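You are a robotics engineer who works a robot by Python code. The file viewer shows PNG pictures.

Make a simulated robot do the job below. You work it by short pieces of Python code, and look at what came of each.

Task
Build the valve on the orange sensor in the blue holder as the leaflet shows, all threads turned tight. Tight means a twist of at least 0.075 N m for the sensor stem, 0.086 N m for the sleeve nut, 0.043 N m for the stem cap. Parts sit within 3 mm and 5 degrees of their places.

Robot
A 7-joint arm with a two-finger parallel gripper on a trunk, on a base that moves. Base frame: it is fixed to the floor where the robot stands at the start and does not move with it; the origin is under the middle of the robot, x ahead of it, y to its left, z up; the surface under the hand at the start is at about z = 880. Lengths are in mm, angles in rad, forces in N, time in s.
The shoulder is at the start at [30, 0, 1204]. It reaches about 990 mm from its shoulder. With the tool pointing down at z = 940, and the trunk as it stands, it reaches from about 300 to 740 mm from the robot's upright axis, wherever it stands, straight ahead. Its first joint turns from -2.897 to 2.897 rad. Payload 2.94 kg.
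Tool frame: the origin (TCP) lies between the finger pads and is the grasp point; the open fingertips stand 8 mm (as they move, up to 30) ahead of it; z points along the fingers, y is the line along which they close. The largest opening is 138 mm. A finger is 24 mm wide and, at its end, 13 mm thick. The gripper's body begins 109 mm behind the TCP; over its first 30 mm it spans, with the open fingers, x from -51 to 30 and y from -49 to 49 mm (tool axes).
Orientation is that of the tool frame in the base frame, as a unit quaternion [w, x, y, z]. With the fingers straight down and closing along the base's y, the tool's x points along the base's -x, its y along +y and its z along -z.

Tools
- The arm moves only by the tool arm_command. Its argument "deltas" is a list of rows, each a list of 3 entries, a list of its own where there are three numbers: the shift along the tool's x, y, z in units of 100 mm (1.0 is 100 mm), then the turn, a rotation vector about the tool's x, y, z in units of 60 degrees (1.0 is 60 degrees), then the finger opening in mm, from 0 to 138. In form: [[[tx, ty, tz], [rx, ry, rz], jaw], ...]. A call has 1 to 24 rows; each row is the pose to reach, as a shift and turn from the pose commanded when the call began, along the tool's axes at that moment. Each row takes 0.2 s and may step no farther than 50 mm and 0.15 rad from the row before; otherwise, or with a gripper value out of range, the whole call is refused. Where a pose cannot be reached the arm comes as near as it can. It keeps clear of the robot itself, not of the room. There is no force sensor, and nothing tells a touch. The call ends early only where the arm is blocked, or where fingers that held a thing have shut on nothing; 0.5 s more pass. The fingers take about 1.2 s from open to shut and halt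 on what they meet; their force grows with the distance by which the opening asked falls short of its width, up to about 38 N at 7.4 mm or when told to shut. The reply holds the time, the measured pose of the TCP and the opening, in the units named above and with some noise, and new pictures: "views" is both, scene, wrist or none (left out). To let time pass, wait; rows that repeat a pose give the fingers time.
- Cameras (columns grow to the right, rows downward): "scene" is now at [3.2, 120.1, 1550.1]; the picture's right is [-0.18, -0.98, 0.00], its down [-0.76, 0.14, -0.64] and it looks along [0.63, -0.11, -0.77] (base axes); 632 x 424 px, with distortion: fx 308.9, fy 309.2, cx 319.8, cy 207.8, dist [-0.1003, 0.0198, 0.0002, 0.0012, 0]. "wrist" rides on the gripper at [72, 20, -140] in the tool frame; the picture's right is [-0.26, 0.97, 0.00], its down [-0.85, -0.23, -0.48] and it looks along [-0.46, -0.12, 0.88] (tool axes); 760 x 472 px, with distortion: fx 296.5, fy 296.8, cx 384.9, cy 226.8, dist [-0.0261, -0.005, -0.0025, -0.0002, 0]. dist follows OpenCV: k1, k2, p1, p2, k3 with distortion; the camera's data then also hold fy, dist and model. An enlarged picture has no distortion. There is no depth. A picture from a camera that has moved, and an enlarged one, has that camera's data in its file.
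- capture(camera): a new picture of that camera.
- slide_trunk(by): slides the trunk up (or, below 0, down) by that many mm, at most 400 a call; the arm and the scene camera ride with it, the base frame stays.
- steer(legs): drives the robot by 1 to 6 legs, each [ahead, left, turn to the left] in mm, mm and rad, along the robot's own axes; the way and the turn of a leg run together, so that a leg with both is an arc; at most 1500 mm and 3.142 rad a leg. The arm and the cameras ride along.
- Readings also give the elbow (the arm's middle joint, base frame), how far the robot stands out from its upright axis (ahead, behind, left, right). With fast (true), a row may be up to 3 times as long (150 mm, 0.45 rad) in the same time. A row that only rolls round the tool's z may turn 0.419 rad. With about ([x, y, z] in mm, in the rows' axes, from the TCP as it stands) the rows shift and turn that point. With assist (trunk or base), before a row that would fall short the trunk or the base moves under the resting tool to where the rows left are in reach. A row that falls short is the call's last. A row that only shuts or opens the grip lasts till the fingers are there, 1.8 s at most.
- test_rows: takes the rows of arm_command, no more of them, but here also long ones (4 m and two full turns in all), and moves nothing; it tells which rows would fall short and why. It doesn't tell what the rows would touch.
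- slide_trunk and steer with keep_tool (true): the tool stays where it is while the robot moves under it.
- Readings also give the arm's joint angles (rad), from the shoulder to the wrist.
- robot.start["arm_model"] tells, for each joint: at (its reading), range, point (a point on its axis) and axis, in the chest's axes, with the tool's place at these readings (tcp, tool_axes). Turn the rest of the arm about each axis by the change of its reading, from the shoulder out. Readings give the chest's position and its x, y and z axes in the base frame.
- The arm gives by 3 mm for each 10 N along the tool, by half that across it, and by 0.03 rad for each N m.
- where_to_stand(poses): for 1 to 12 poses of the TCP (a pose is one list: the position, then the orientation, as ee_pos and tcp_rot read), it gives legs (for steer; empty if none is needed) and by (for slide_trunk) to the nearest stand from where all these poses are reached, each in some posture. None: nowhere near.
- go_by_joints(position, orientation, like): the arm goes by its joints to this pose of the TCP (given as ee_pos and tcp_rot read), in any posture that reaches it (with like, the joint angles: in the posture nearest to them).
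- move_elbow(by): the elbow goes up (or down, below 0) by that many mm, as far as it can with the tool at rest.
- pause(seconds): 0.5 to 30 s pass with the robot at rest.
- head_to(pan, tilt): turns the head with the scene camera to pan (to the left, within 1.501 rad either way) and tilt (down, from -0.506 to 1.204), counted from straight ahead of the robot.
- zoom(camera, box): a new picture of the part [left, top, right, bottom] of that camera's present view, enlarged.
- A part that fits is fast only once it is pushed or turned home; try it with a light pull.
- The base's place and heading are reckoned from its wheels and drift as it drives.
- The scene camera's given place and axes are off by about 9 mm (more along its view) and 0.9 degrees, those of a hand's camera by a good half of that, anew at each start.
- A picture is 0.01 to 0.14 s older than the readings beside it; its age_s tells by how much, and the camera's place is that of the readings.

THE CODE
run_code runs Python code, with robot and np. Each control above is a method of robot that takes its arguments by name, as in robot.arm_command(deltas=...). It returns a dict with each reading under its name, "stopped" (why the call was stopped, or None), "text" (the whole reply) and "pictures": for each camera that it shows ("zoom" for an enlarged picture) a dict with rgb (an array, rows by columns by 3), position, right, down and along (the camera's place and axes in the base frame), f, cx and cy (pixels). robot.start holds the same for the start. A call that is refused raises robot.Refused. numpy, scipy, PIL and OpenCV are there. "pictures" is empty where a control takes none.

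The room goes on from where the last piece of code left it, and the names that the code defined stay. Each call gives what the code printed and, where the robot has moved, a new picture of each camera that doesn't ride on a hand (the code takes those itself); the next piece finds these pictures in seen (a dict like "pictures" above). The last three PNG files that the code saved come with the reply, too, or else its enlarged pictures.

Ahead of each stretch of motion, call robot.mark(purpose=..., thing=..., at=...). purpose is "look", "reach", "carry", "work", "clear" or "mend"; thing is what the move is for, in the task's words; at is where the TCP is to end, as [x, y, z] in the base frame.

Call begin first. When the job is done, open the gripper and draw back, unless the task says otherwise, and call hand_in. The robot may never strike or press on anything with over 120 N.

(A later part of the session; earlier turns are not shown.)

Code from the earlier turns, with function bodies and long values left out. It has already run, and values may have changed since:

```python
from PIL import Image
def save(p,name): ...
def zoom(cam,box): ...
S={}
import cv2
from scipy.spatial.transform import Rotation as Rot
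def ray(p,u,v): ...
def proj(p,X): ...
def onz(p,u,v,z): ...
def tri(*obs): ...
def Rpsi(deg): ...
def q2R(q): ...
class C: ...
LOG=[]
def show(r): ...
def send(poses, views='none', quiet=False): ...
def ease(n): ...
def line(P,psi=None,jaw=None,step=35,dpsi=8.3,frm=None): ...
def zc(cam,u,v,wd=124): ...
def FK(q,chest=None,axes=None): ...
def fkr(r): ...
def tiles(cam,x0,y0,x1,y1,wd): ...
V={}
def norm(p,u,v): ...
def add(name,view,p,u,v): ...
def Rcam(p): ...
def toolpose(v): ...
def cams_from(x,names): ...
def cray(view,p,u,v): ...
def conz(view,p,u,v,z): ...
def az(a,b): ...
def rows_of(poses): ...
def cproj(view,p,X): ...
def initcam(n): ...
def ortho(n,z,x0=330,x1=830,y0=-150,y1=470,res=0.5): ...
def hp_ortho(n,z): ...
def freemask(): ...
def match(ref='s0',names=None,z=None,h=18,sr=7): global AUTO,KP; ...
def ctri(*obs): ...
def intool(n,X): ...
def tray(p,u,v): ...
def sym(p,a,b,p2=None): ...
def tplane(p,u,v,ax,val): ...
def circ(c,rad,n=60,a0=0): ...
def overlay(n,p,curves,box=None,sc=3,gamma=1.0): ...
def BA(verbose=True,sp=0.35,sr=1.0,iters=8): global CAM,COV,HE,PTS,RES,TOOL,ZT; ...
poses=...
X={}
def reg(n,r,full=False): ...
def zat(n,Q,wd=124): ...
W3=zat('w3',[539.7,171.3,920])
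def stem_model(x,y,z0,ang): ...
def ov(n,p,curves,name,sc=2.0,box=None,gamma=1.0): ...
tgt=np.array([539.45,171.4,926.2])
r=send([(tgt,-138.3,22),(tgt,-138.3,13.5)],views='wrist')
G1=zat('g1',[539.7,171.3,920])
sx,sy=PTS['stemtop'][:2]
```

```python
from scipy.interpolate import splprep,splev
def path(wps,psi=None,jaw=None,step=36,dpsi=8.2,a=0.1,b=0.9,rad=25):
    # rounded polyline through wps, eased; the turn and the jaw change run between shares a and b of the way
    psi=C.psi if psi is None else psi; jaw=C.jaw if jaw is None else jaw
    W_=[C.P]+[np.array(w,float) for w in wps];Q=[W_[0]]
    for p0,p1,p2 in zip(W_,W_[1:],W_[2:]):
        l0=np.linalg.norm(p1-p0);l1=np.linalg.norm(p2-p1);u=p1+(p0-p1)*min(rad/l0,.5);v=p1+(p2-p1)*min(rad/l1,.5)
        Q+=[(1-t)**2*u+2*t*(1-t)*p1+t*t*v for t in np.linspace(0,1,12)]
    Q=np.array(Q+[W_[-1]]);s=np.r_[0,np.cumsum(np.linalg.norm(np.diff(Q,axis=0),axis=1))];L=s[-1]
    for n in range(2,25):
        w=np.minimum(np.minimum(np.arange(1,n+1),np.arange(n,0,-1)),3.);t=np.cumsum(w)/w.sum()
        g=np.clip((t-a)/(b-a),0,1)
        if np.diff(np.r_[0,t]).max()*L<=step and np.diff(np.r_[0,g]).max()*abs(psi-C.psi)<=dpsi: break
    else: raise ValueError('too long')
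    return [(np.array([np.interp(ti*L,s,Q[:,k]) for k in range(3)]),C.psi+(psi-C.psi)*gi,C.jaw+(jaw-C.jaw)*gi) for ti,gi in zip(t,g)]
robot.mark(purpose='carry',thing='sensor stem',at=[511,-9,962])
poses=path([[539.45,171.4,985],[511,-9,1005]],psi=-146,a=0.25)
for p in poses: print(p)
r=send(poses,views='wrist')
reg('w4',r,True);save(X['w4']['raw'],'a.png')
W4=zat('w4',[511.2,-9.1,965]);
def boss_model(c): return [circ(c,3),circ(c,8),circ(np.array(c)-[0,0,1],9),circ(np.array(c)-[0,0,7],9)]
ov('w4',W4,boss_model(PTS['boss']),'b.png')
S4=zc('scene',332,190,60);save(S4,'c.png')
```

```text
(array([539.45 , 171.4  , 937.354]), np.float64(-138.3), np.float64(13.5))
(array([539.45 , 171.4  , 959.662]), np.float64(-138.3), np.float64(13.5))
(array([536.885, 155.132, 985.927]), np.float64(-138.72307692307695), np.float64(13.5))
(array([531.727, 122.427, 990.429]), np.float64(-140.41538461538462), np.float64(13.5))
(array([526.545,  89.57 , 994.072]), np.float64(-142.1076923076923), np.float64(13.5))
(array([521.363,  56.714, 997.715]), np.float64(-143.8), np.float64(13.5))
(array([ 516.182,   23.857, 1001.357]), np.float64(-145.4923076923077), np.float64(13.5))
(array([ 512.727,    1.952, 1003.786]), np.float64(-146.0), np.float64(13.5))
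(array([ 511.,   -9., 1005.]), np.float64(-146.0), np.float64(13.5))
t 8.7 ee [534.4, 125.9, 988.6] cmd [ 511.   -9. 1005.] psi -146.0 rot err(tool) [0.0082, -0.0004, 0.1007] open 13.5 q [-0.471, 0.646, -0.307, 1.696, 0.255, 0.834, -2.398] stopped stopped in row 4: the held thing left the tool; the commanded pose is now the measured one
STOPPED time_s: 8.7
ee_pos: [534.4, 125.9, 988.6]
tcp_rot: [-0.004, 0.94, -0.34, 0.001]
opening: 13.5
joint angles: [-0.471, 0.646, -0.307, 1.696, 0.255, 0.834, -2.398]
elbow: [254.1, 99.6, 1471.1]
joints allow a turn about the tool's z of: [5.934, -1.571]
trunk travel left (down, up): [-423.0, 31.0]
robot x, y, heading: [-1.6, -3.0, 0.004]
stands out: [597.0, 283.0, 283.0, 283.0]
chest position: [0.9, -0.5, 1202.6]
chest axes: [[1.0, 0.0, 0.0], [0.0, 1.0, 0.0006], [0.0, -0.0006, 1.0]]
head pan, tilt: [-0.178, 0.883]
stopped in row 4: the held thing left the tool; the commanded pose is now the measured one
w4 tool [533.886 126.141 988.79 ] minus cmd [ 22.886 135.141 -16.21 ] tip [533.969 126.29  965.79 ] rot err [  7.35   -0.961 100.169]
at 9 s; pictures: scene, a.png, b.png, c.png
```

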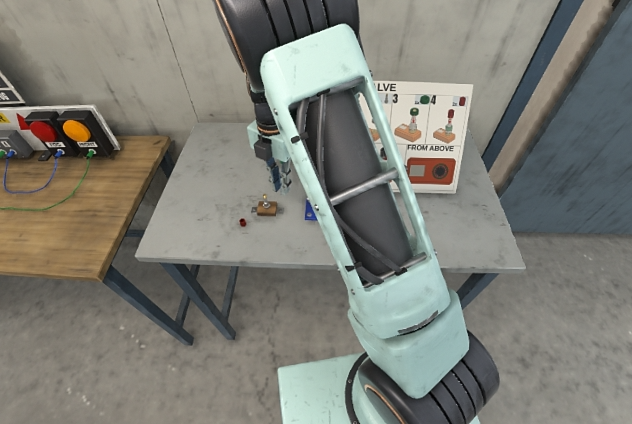

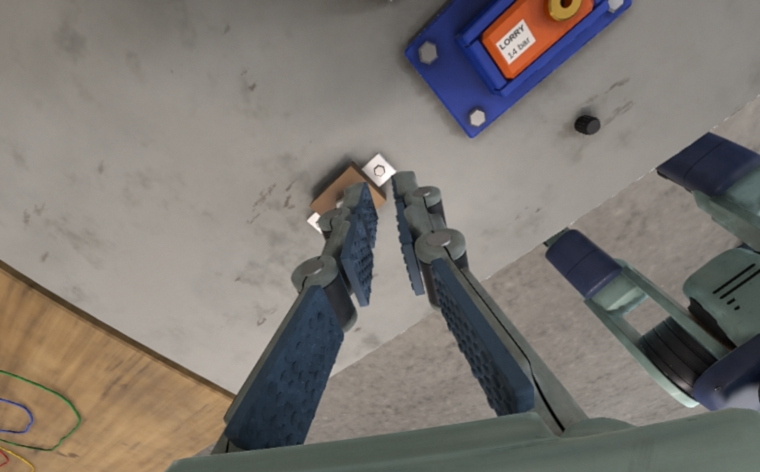

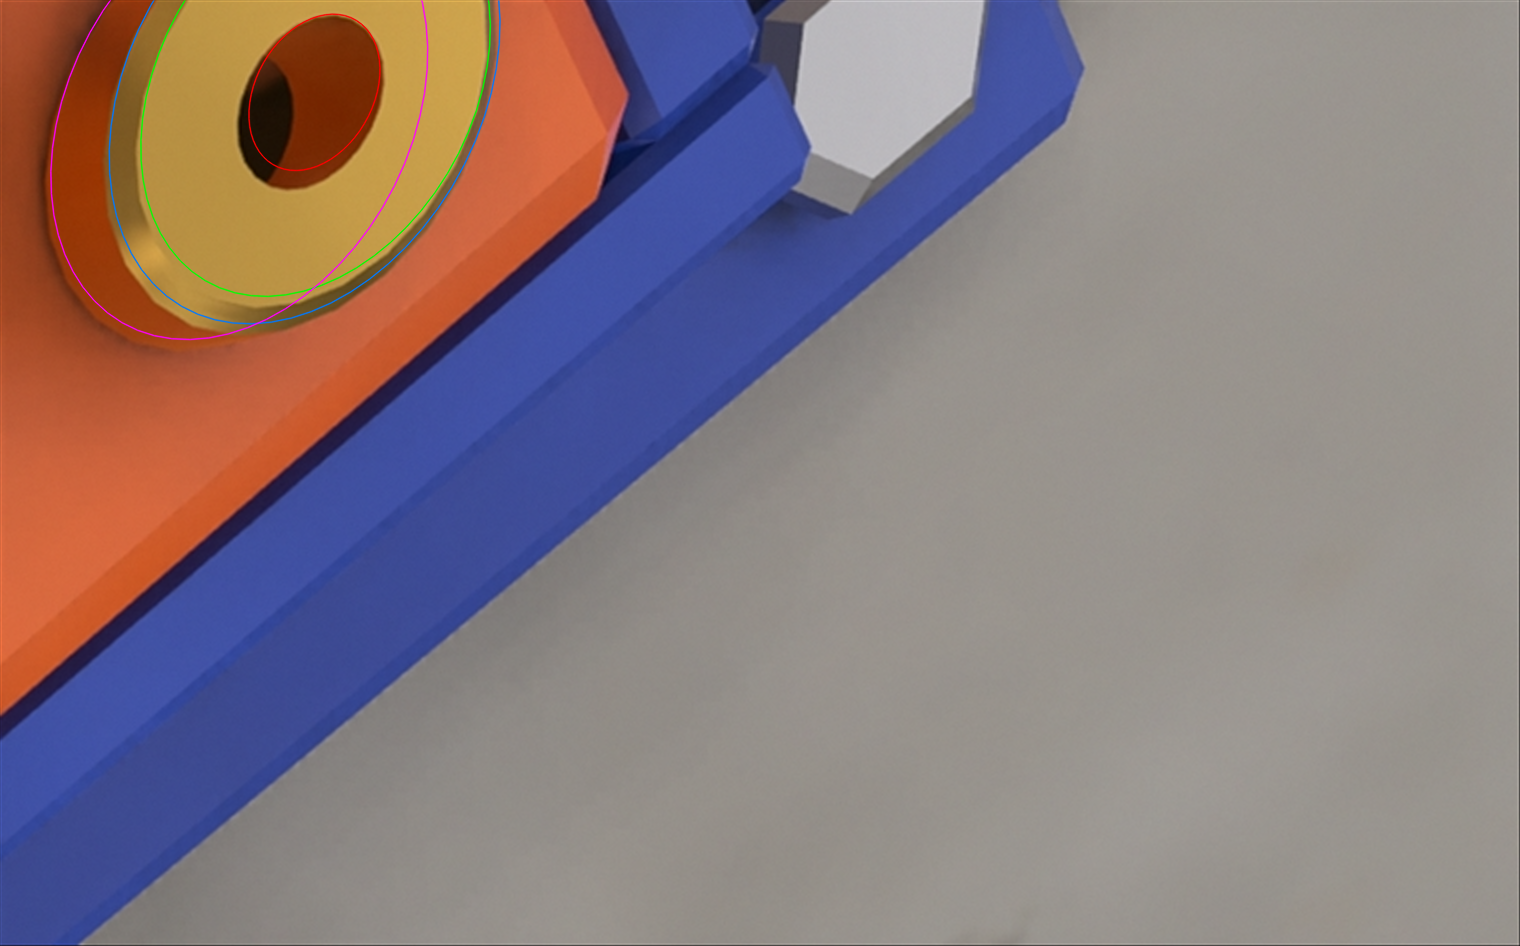

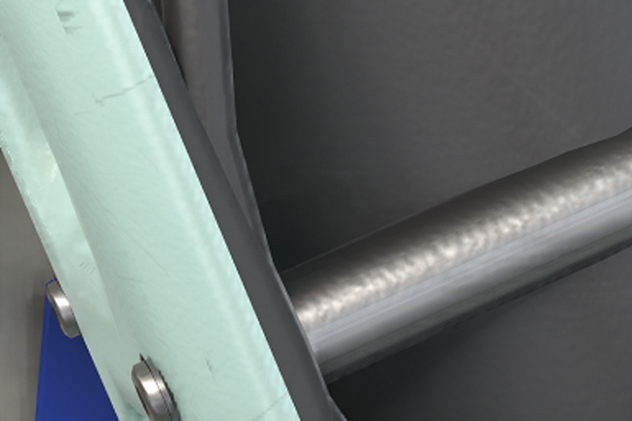

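```python
S5=zoom('scene',[236,185,296,225])
print({k:v for k,v in S5.items() if k!='rgb'})
a=cv2.resize(S['stem']['rgb'][80:300,240:400],None,fx=4,fy=4,interpolation=cv2.INTER_CUBIC);b=cv2.resize(S5['rgb'][80:300,240:400],None,fx=4,fy=4,interpolation=cv2.INTER_CUBIC)
Image.fromarray(np.hstack([a,b])).save('a.png')
save(zat('w4',[539.7,171.3,905]),'b.png')
for l in LOG[-3:]: print(l[3]['text'])
```

```text
{'position': array([   3.2,  120.3, 1549.4]), 'right': array([-0.176, -0.984,  0.   ]), 'down': array([-0.76 ,  0.136, -0.635]), 'along': array([ 0.625, -0.112, -0.772]), 'f': 3214.9, 'cx': 879.6, 'cy': 239.9, 'age_s': 0.105}
time_s: 6.7
ee_pos: [540.3, 171.5, 927.6]
tcp_rot: [0.0, 0.934, -0.357, 0.002]
opening: 27.4
joint angles: [-0.522, 0.794, -0.276, 1.63, 0.283, 0.754, -2.293]
elbow: [276.3, 133.9, 1433.0]
joints allow a turn about the tool's z of: [5.76, -1.571]
trunk travel left (down, up): [-424.0, 30.0]
robot x, y, heading: [-1.6, -3.0, 0.004]
stands out: [600.0, 283.0, 283.0, 283.0]
chest position: [0.9, 0.0, 1202.7]
chest axes: [[1.0, 0.0, 0.0], [0.0, 1.0, 0.0], [0.0, 0.0, 1.0]]
head pan, tilt: [-0.178, 0.883]
time_s: 7.5
ee_pos: [539.7, 170.6, 926.7]
tcp_rot: [0.0, 0.934, -0.357, 0.002]
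opening: 17.1
joint angles: [-0.522, 0.798, -0.274, 1.63, 0.284, 0.75, -2.293]
elbow: [280.4, 130.6, 1433.5]
joints allow a turn about the tool's z of: [5.76, -1.571]
trunk travel left (down, up): [-424.0, 30.0]
robot x, y, heading: [-1.6, -3.0, 0.004]
stands out: [600.0, 283.0, 283.0, 283.0]
chest position: [0.9, 0.0, 1202.7]
chest axes: [[1.0, 0.0, 0.0], [0.0, 1.0, 0.0], [0.0, 0.0, 1.0]]
head pan, tilt: [-0.178, 0.883]
time_s: 8.7
ee_pos: [534.4, 125.9, 988.6]
tcp_rot: [-0.004, 0.94, -0.34, 0.001]
opening: 13.5
joint angles: [-0.471, 0.646, -0.307, 1.696, 0.255, 0.834, -2.398]
elbow: [254.1, 99.6, 1471.1]
joints allow a turn about the tool's z of: [5.934, -1.571]
trunk travel left (down, up): [-423.0, 31.0]
robot x, y, heading: [-1.6, -3.0, 0.004]
stands out: [597.0, 283.0, 283.0, 283.0]
chest position: [0.9, -0.5, 1202.6]
chest axes: [[1.0, 0.0, 0.0], [0.0, 1.0, 0.0006], [0.0, -0.0006, 1.0]]
head pan, tilt: [-0.178, 0.883]
stopped in row 4: the held thing left the tool; the commanded pose is now the measured one
at 9 s; pictures: a.png, b.png
```

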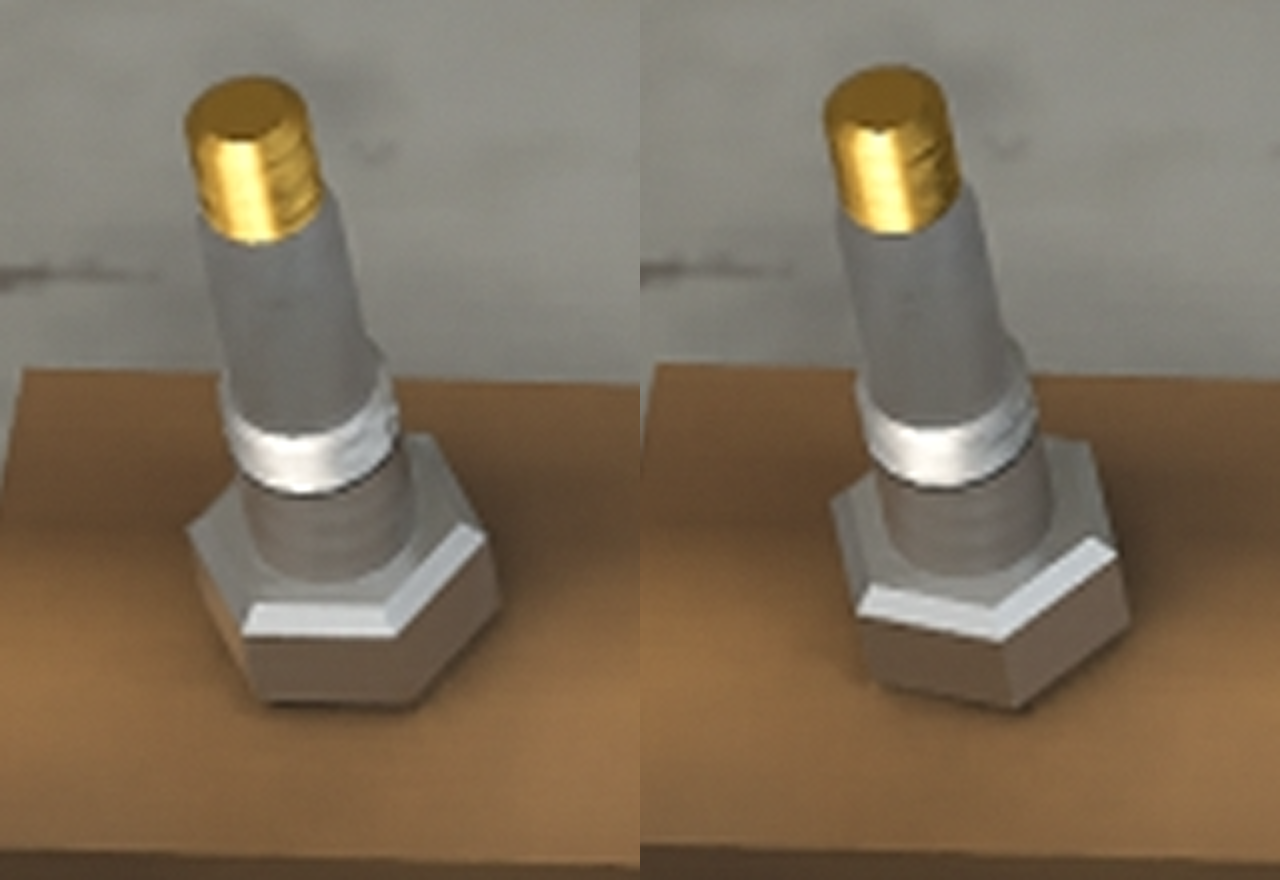

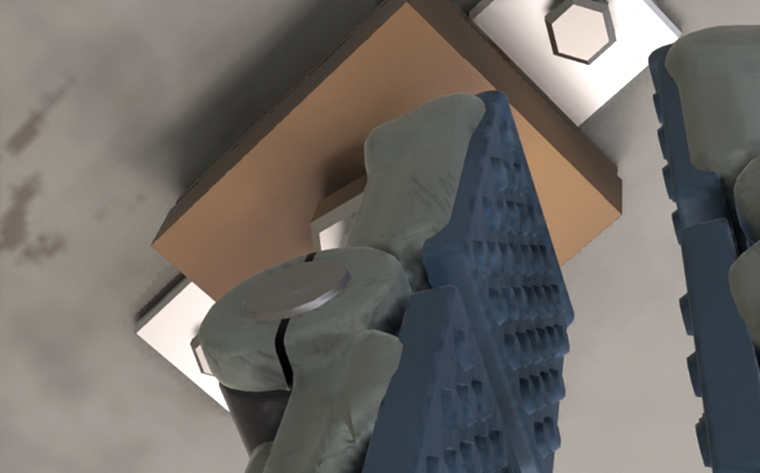

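```python
add('boss','w4',W4,311/2,101/2)
match(names=['w4']);BA()
ang=[]
for img,pts in ((S['stem'],[(241,636),(398,637),(486,537)]),(S5,[(857-640,615),(1001-640,641),(1117-640,554)])):
    Q=[conz('s0',img,240+(u+.5)/4-.5,80+(v+.5)/4-.5,910.4) for u,v in pts];print([(round(az(a,b)%60,1),round(np.linalg.norm(a-b),1)) for a,b in zip(Q,Q[1:])],(az(Q[0],Q[2])-30)%60)
p=X['w4']['tiles'][-1]
Q=[conz('w4',p,*a,910.4) for a in [(311,224),(363,191)]];print(az(*Q)%60)
for nm,a in [('L tip',(256,74)),('R tip',(431,28))]: print(nm,tplane(G1,*a,0,11.7))
print('L top',tplane(G1,199,221,0,11.7))
for nm,a in [('L tip',(190,92)),('R tip',(486,16))]: print(nm,tplane(W3,*a,0,11.7))
print('L top',tplane(W3,125,241,0,11.7))
ov('w4',p,stem_model(*PTS['stemtop'][:2],901.85,6.0)[:2],'a.png',4,[220,120,460,300])
```

```text
matches {'w0': 157, 'w1': 303, 's0': 0, 'w2': 223, 'w3': 172, 'w4': 233}
HE [-7.687 -1.893  3.154 -2.341  1.486  3.403] sd [0.225 0.217 0.039 0.559 1.024 1.756] tilt,ZT [ -0.762   1.729 885.651] [0.648 0.548 0.372] med res 0.35 N 367 tip [-0.04  -0.003 23.   ]
w0 [-0.041 -0.098  0.033  0.956  0.308 -0.974]
w1 [ 0.065  0.167 -0.241 -0.75  -0.659  0.464]
s0 [-5.52   0.195 14.201  3.734 20.436  2.161]
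w2 [0.075 0.484 0.014 0.447 1.131 0.662]
w3 [-0.157 -0.2    0.     0.289  0.18   0.014]
w4 [ 0.062 -0.354  0.181 -0.141 -0.733 -0.206]
boss [511.152  -9.078 933.784] 1.1
bfl [552.773  49.164 897.143] 1.2
bfr [530.665 -55.444 896.86 ] 0.9
bnl [497.328  60.698 898.328] 1.5
bnr [475.005 -43.481 897.716] 0.9
nut [503.995 239.847 903.871] 1.0
cap [423.555  15.274 900.609] 2.5
ring [726.308 108.716 894.378] 0.4
knl [525.432 200.051 901.898] 1.5
knr [515.035 151.173 901.639] 1.8
kfl [564.469 191.658 901.884] 0.8
kfr [553.949 142.966 901.793] 0.6
stemtop [539.654 171.773 951.591] 0.8
kb1 [547.297 206.844 891.52 ] 1.8
[(np.float64(19.5), np.float64(10.2)), (np.float64(19.6), np.float64(9.6))] 18.59479479397922
[(np.float64(7.3), np.float64(9.8)), (np.float64(6.7), np.float64(9.9))] 7.163278579816335
8.345286394041068
L tip [11.7   -8.095 21.188]
R tip [11.7    8.492 21.21 ]
L top [ 11.7   -10.846  -9.403]
L tip [ 11.7   -13.978  22.285]
R tip [11.7   14.212 21.807]
L top [ 11.7   -16.464  -8.738]
at 9 s; pictures: a.png
```

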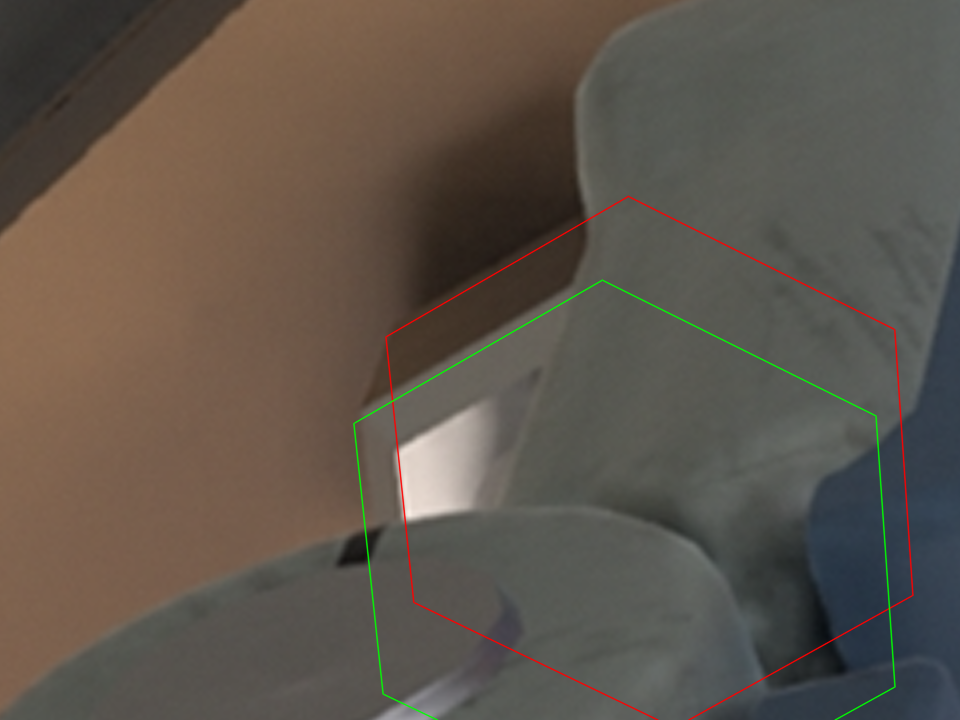

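```python
F4=zc('wrist',385,215,150)
def t2w(n,Q): P,R=TOOL[n];return np.atleast_2d(Q)@R.T+P
def pad(y,z0,z1,x=12): return [[x,y,z0],[x,y,z1],[-x,y,z1],[-x,y,z0],[x,y,z0]]
ov('w4',F4,[t2w('w4',pad(-6.75,21,-12)),t2w('w4',pad(6.75,21,-12)),t2w('w4',pad(-6.75,-17,-50)),t2w('w4',pad(6.75,-17,-50))],'a.png',2,gamma=0.7)
S6=zc('scene',280,178,60);ov('s0',S6,[t2w('w4',pad(-6.75,21,-12)),t2w('w4',pad(6.75,21,-12)),t2w('w4',pad(-6.75,-17,-50))],'b.png',2,gamma=0.8)
```

```text
at 9 s; pictures: a.png, b.png
```

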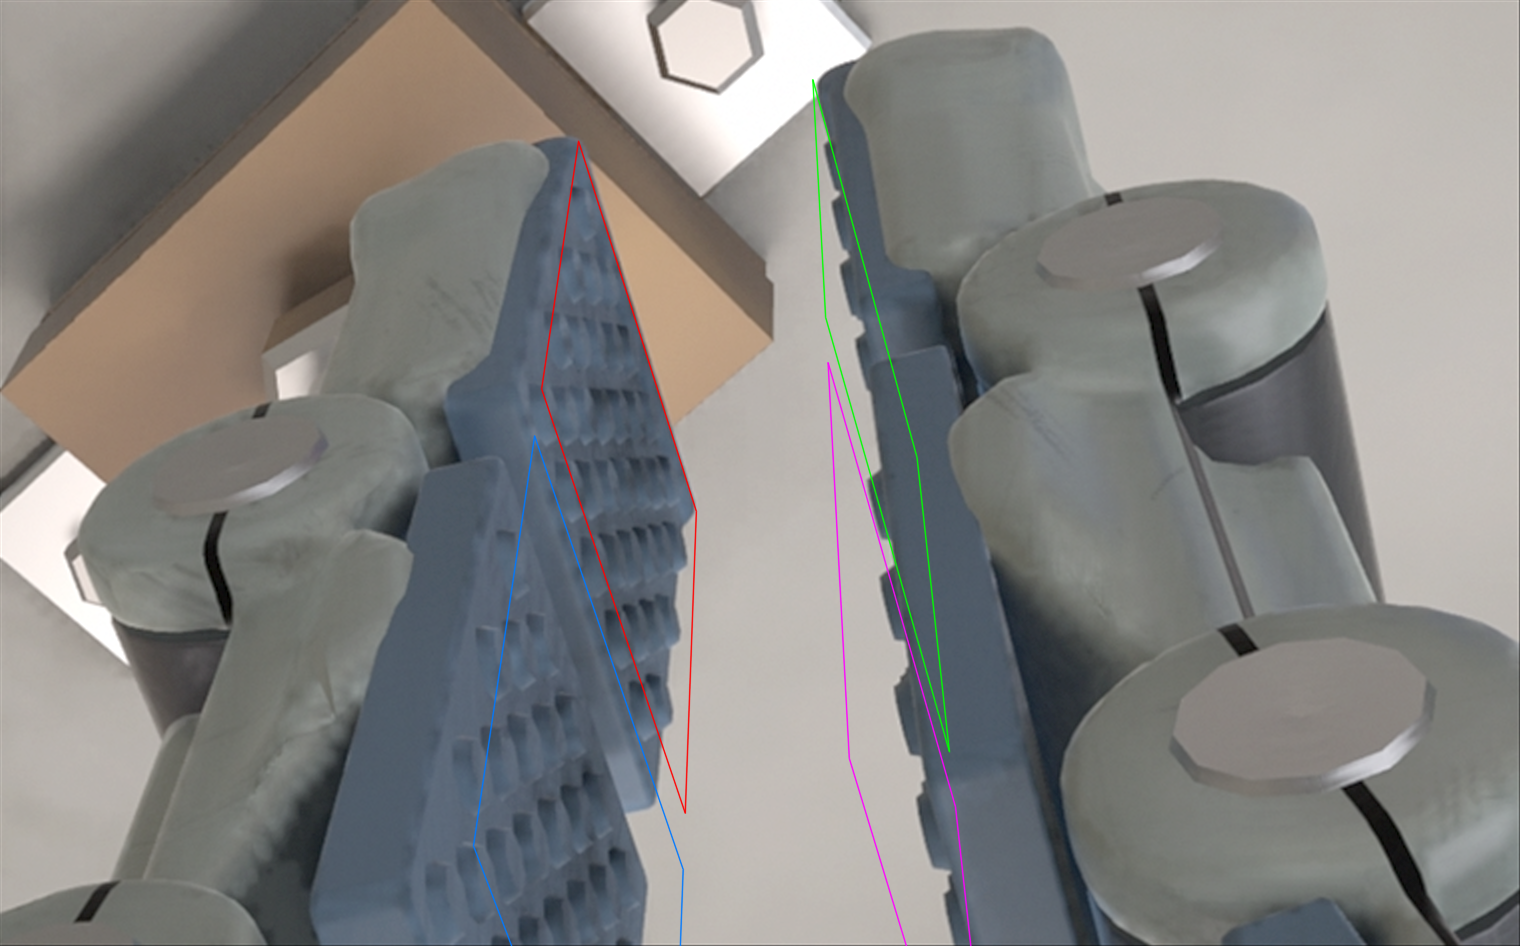

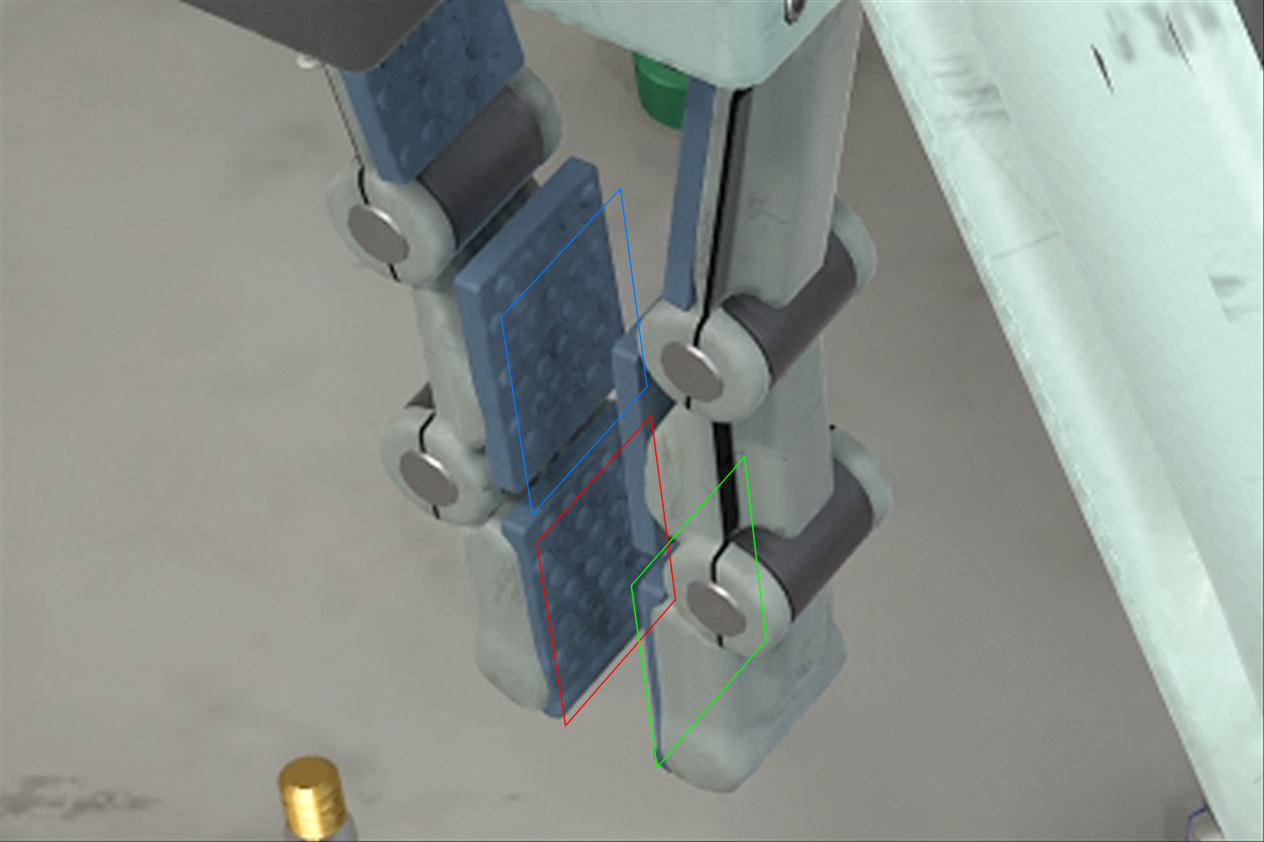

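```python
def resync(n):
    C.P=TOOL[n][0].copy();C.R=TOOL[n][1].copy()
    C.psi=C.psi+np.degrees(Rot.from_matrix(Rpsi(C.psi).T@C.R).as_rotvec()[2])
resync('w4');print(C.P,C.psi)
C.lean=np.zeros(3)
def Rdes(psi): return Rot.from_rotvec(C.lean).as_matrix()@Rpsi(psi)
def rows_of(poses):
    rows=[]
    for P,psi,jaw in poses:
        rv=Rot.from_matrix(C.R.T@Rdes(psi)).as_rotvec();a=np.linalg.norm(rv)
        if abs(psi-C.psi)>170 and rv[2]*(psi-C.psi)<0: rv=rv/a*(a-2*np.pi)
        rows.append([(C.R.T@(np.array(P,float)-C.P)/100).tolist(),(np.degrees(rv)/60).tolist(),float(jaw)])
    return rows
def send(poses,views='none',quiet=False):
    r=robot.arm_command(deltas=rows_of(poses),views=views) if views!='none' else robot.arm_command(deltas=rows_of(poses))
    C.P=np.array(poses[-1][0],float);C.psi=float(poses[-1][1]);C.jaw=float(poses[-1][2]);C.R=Rdes(C.psi)
    LOG.append((C.P.copy(),C.psi,C.jaw,{k:v for k,v in r.items() if k!='pictures'})); C.r=r
    if not quiet: show(r)
    if r['stopped']: print('STOPPED',r['text'])
    return r
robot.mark(purpose='mend',thing='sensor stem',at=[539.6,171.8,925.3])
A=np.array([539.4,171.8])
poses=[([535.4,138,989],-137,19),([538.0,160,987],-131,26),([*A,978],-127,28),([*A,960],-127,28),([*A,942],-127,28),([*A,930],-127,27),([*A,925.3],-127,25)]
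poses=[(p,s,28 if j==27 else j) for p,s,j in poses]
r=send(poses,views='wrist')
reg('w5',r,True);W5=zat('w5',[539.7,171.3,920])
match(names=['w5']);BA(False);print(intool('w5',PTS['stemtop']),TOOL['w5'][0],PTS['stemtop'])
ov('w5',W5,stem_model(*PTS['stemtop'][:2],901.85,7.0),'b.png')
```

```text
[533.948 125.788 988.97 ] -140.24912934849064
t 10.7 ee [539.1, 171.7, 926.6] cmd [539.4 171.8 925.3] psi -127.0 rot err(tool) [0.0009, -0.0027, -0.0004] open 25.0 q [-0.552, 0.808, -0.323, 1.627, 0.344, 0.764, -2.143] stopped None
w5 tool [539.291 171.2   925.817] minus cmd [-0.109 -0.6    0.517] tip [539.239 171.262 902.817] rot err [-0.19  -3.501  1.328]
matches {'w0': 157, 'w1': 303, 's0': 0, 'w2': 223, 'w3': 172, 'w4': 233, 'w5': 184}
HE [-7.728 -1.852  3.161 -2.447  1.449  3.202] sd [0.222 0.21  0.038 0.539 0.978 1.69 ] tilt,ZT [ -0.695   1.8   886.132] [0.628 0.53  0.323] med res 0.36 N 369 tip [-0.095  0.024 23.   ]
[ -0.149   0.022 -26.811] [539.573 171.561 925.161] [539.517 171.573 951.972]
at 11 s; pictures: scene, b.png
```

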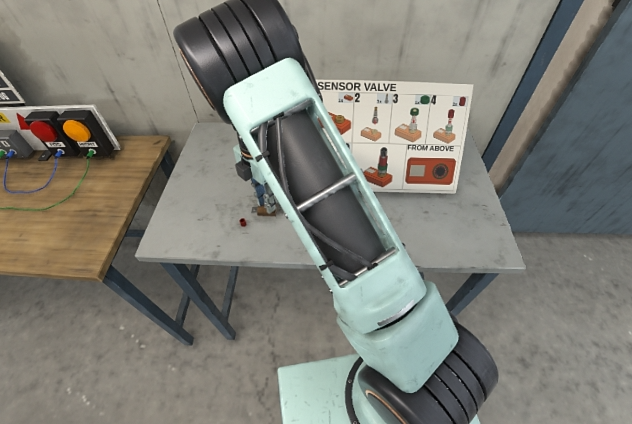

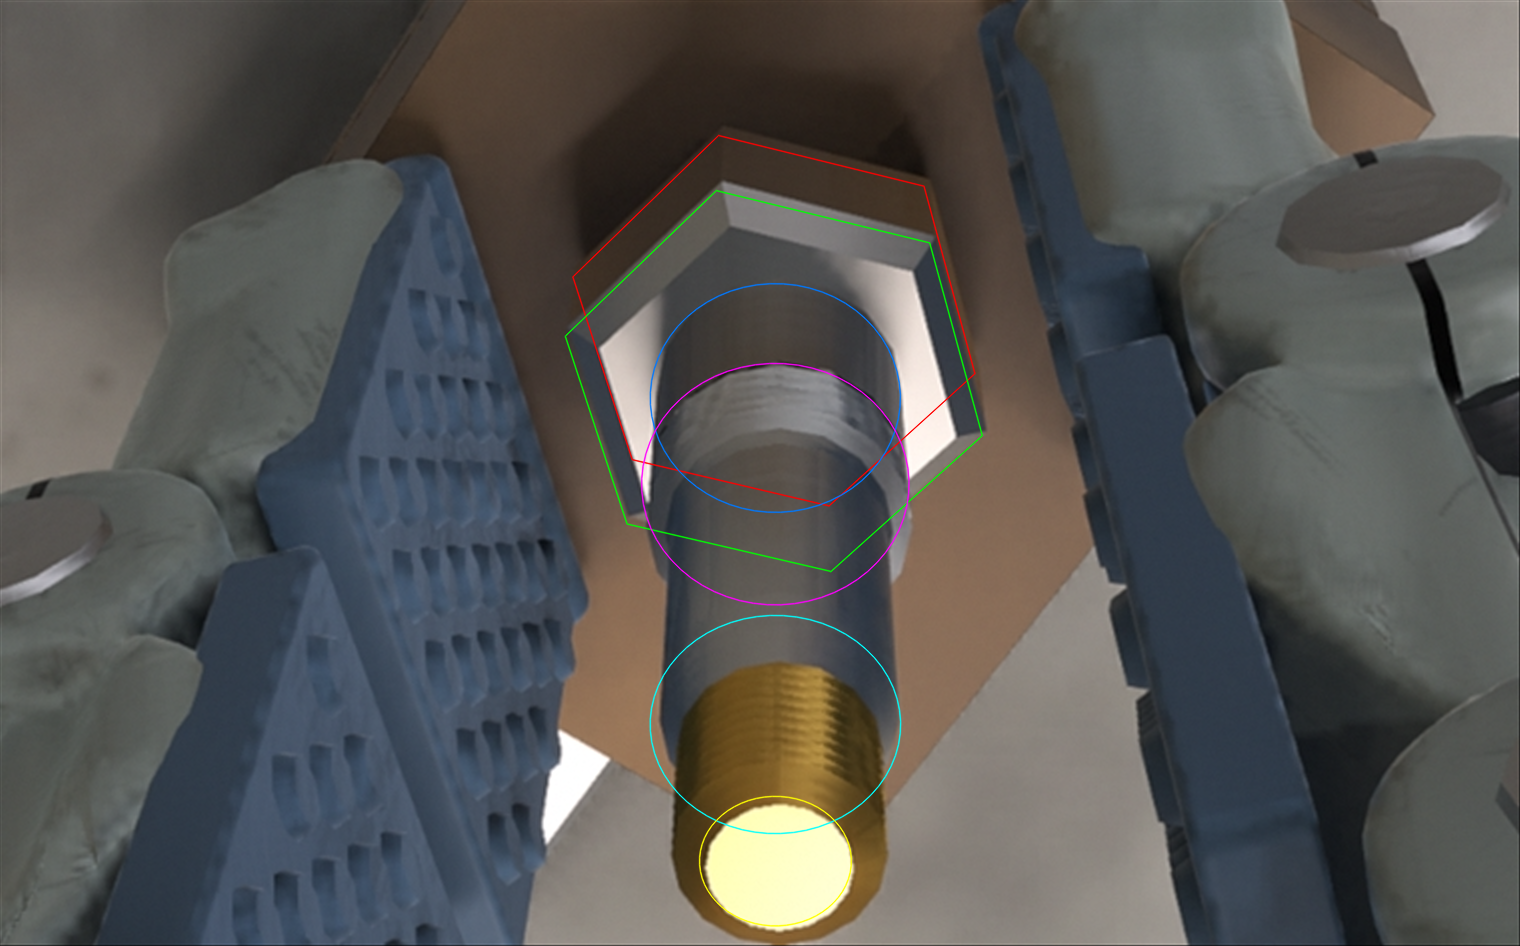

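```python
P=C.P.copy()
r=send([(P,-127,0),(P+[0,0,1],-127,0),(P+[0,0,2.5],-127,0),(P+[0,0,4],-127,0)],views='wrist')
reg('g2',r);G2=zat('g2',[539.7,171.3,924])
ov('g2',G2,stem_model(*PTS['stemtop'][:2],901.85+4,7.0)+[np.array([PTS[k] for k in ('knl','knr','kfr','kfl','knl')])],'b.png')
S7=zoom('scene',[236,185,296,225]);save(S7,'c.png')
```

```text
t 12.2 ee [538.5, 170.2, 931.0] cmd [539.4 171.8 929.3] psi -127.0 rot err(tool) [0.0009, -0.0027, 0.0014] open 17.0 q [-0.553, 0.798, -0.325, 1.628, 0.34, 0.77, -2.14] stopped None
g2 tool [539.153 171.275 930.656] minus cmd [-0.247 -0.525  1.356] tip [539.146 171.371 907.656] rot err [ 2.25  -3.525  1.301]
at 12 s; pictures: scene, b.png, c.png
```

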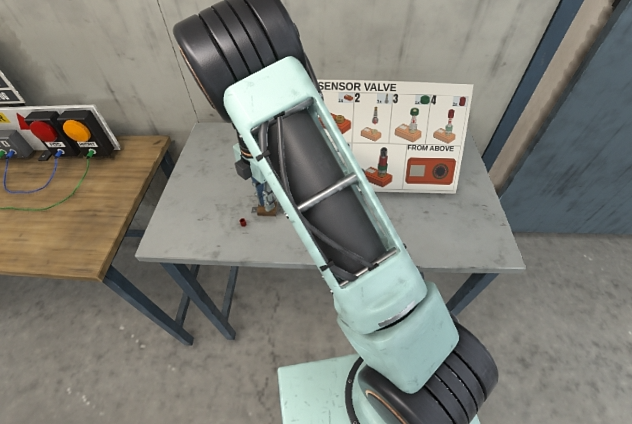

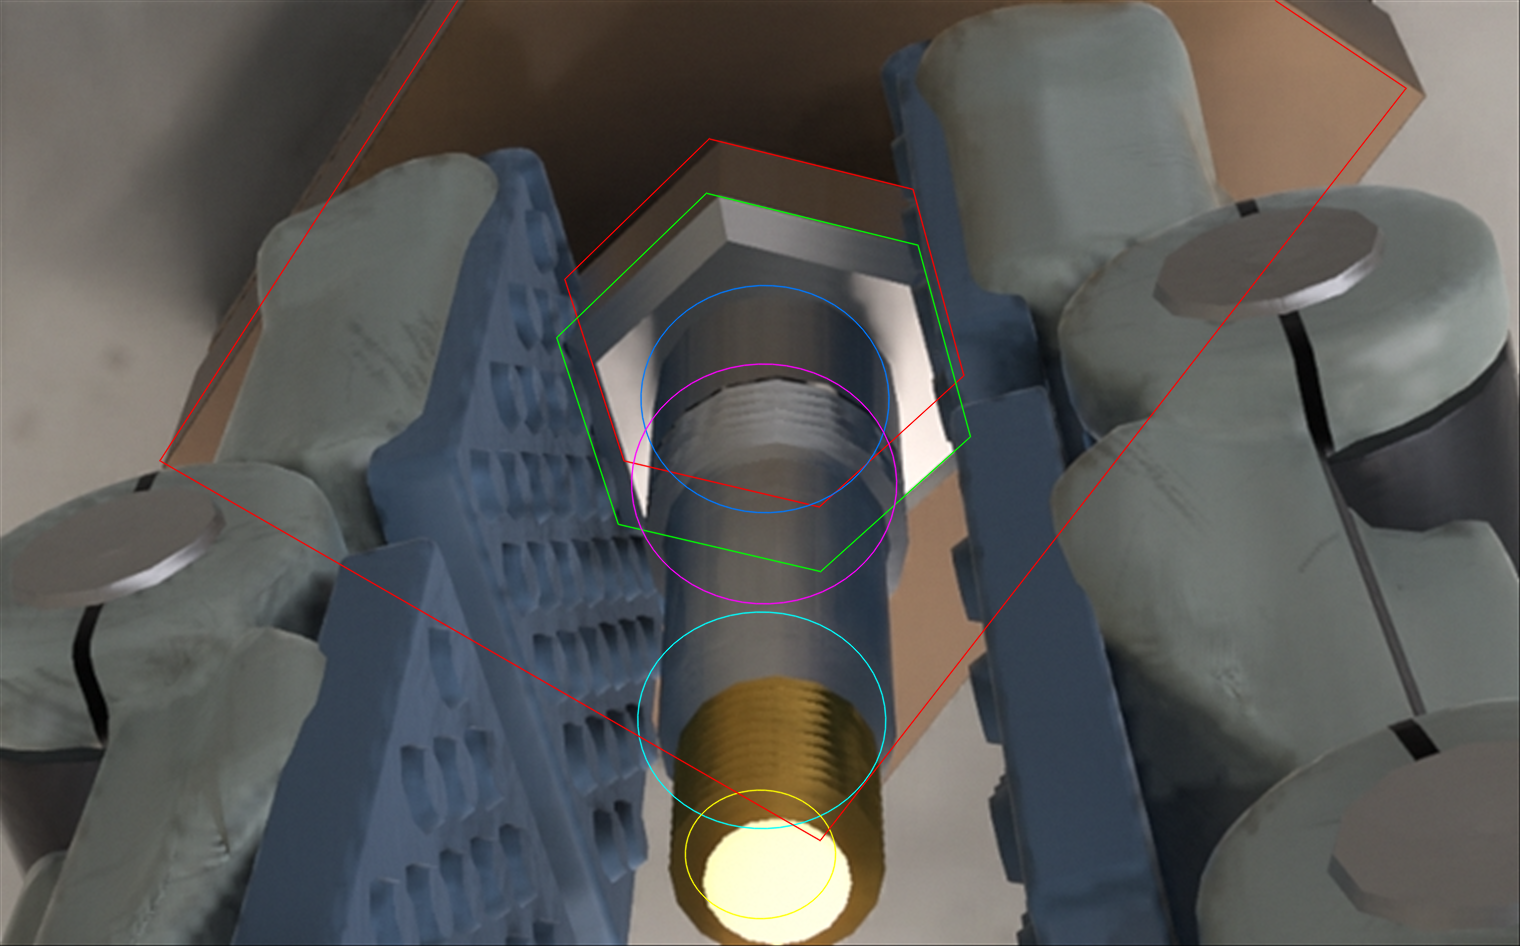

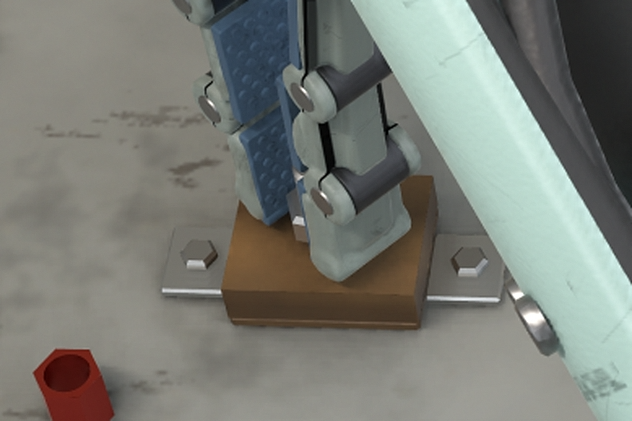

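```python
robot.mark(purpose='carry',thing='sensor stem',at=[511,-9,962])
P=C.P.copy()
r=send([(P+[0.1,0.1,d],-127,0) for d in (2,4.5,7.5,11,15,20,26)],views='wrist')
reg('g3',r);G3=zoom('wrist',[323,174,447,251])
ov('g3',G3,stem_model(*PTS['stemtop'][:2],901.85+31,7.0)+[np.array([PTS[k] for k in ('knl','knr','kfr','kfl','knl')])],'b.png')
S8=zoom('scene',[236,185,296,225]);ov('s0',S8,[],'c.png',4,[200,120,450,300])
```

```text
t 13.9 ee [538.6, 171.7, 955.5] cmd [539.5 171.9 955.3] psi -127.0 rot err(tool) [0.0009, -0.0027, -0.0004] open 17.0 q [-0.56, 0.754, -0.333, 1.623, 0.318, 0.819, -2.124] stopped None
g3 tool [539.192 171.942 955.502] minus cmd [-0.308  0.042  0.202] tip [539.156 172.02  932.503] rot err [ 0.776 -3.665  0.744]
at 14 s; pictures: scene, b.png, c.png
```

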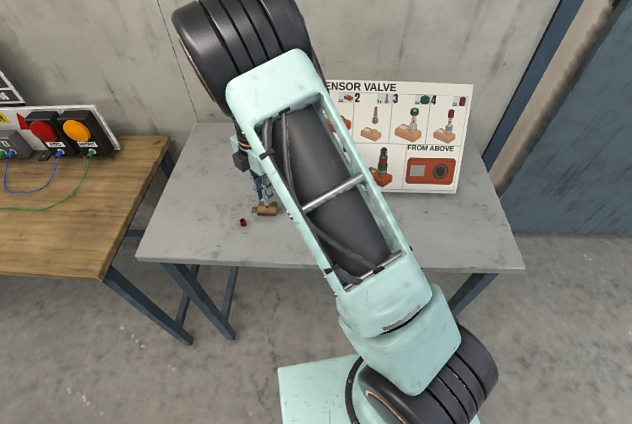

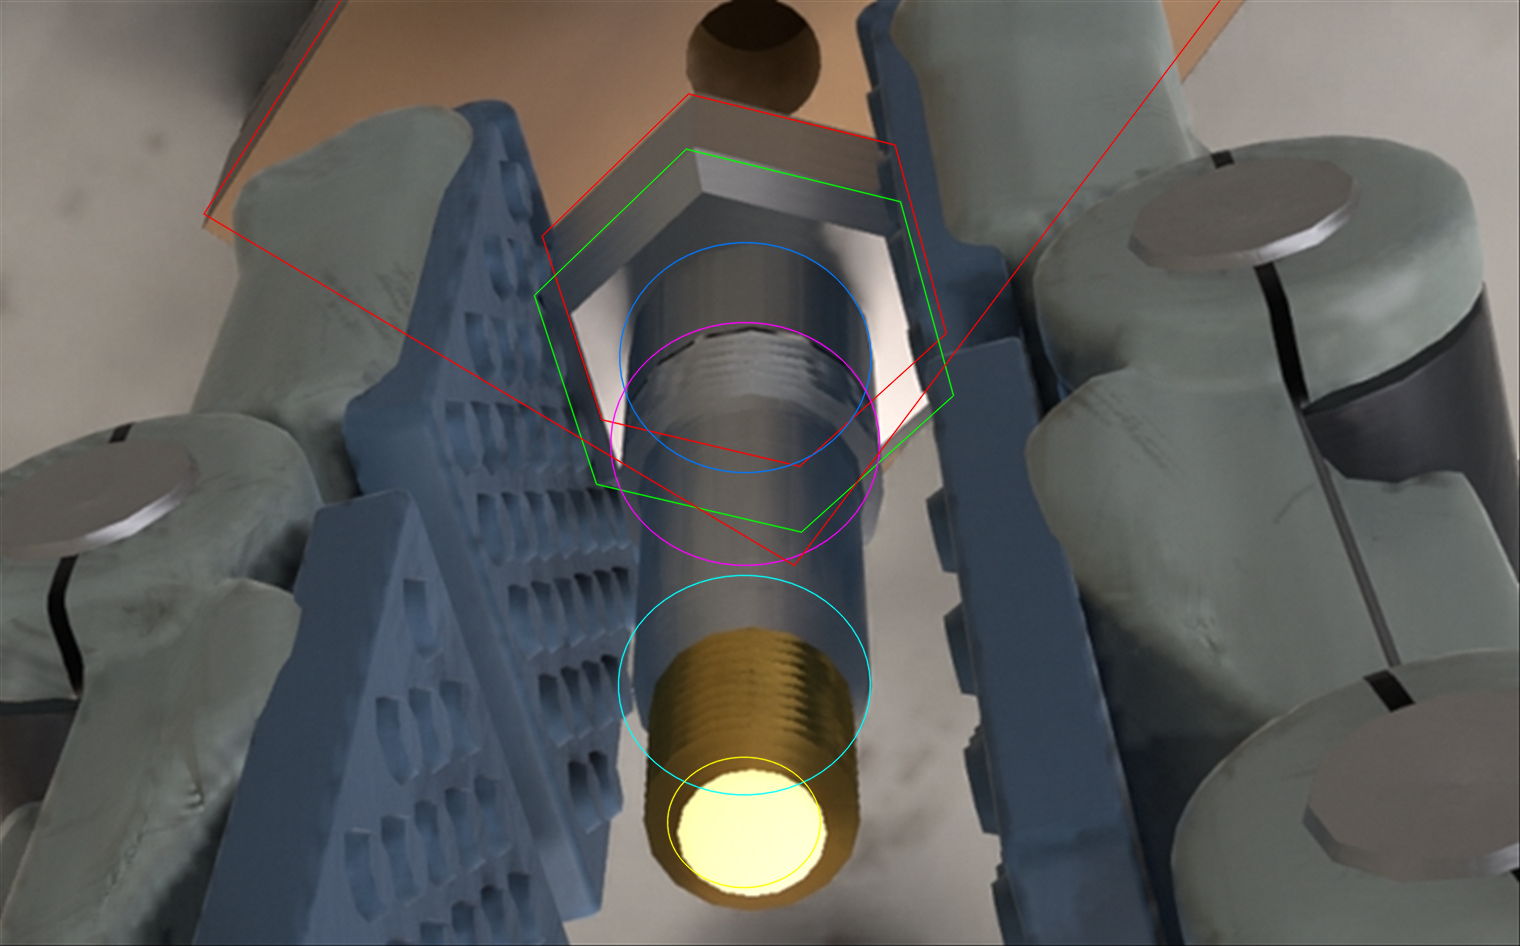

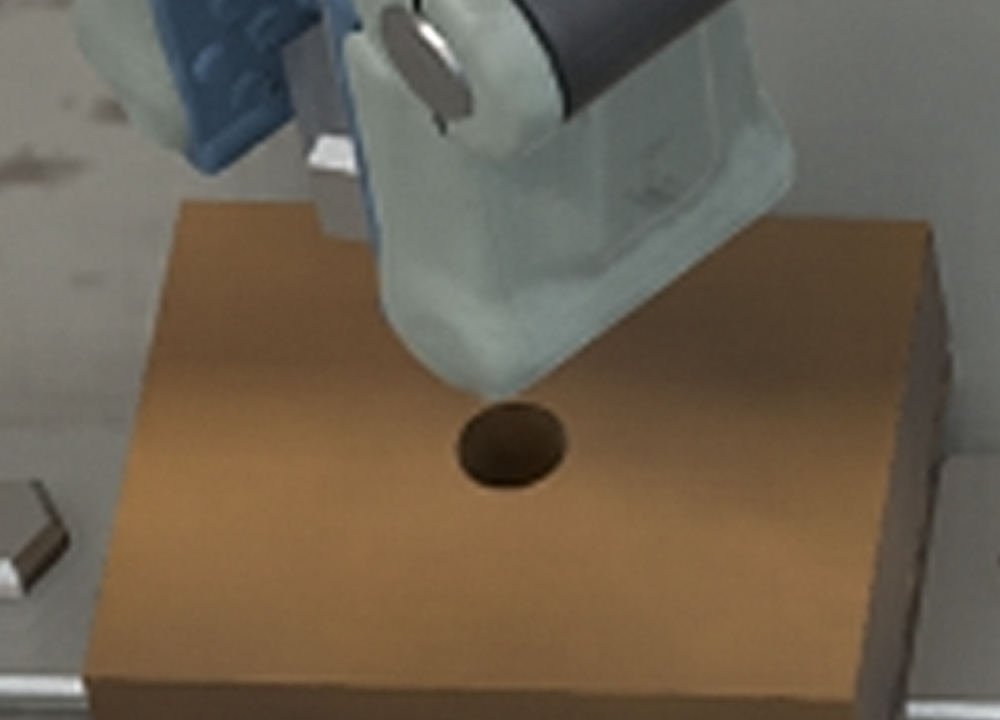

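```python
poses=path([[532,130,988],[511.3,-9.1,995]],psi=-143,a=0.05,rad=40)
r=send(poses,views='wrist')
reg('w6',r,True);save(X['w6']['raw'],'a.png')
W6=zoom('wrist',[323,152,447,229]);G4=zoom('wrist',[323,174,447,251])
match(names=['w6']);BA(False);print(TOOL['w6'][0],PTS['boss'],intool('w6',PTS['boss']))
def boss_model(c): return [circ(c,3.25),circ(c,8),circ(np.array(c)-[0,0,1],9),circ(np.array(c)-[0,0,7],9)]
ov('w6',W6,boss_model(PTS['boss']),'b.png')
S9=zc('scene',332,190,60);ov('s0',S9,[],'c.png',3,[180,60,480,360])
print(r['text'])
```

```text
t 15.9 ee [508.9, -7.7, 995.4] cmd [511.3  -9.1 995. ] psi -143.0 rot err(tool) [-0.0051, 0.0038, 0.0034] open 17.0 q [-0.222, 0.553, -0.3, 1.843, 0.218, 0.778, -2.684] stopped None
w6 tool [509.442  -7.435 994.608] minus cmd [-1.858  1.665 -0.392] tip [509.422  -7.522 971.608] rot err [-3.551  1.567  3.786]
matches {'w0': 157, 'w1': 303, 's0': 0, 'w2': 223, 'w3': 172, 'w4': 233, 'w5': 184, 'w6': 218}
HE [-7.88  -1.934  3.167 -2.533  2.275  1.683] sd [0.198 0.187 0.036 0.514 0.841 1.392] tilt,ZT [ -0.677   1.602 886.175] [0.58  0.508 0.295] med res 0.35 N 369 tip [-0.291  0.05  23.   ]
[509.014  -7.937 994.805] [511.265  -8.853 934.235] [ 2.245 -0.867 60.571]
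time_s: 15.9
ee_pos: [508.9, -7.7, 995.4]
tcp_rot: [0.003, 0.948, -0.319, 0.001]
opening: 17.0
joint angles: [-0.222, 0.553, -0.3, 1.843, 0.218, 0.778, -2.684]
elbow: [245.5, 37.9, 1493.9]
joints allow a turn about the tool's z of: [6.283, -1.396]
trunk travel left (down, up): [-423.0, 31.0]
robot x, y, heading: [-1.6, -3.0, 0.004]
stands out: [576.0, 283.0, 283.0, 283.0]
chest position: [0.9, -0.1, 1203.0]
chest axes: [[1.0, 0.0, 0.0], [0.0, 1.0, 0.0001], [0.0, -0.0001, 1.0]]
head pan, tilt: [-0.178, 0.883]
at 16 s; pictures: scene, a.png, b.png, c.png
```

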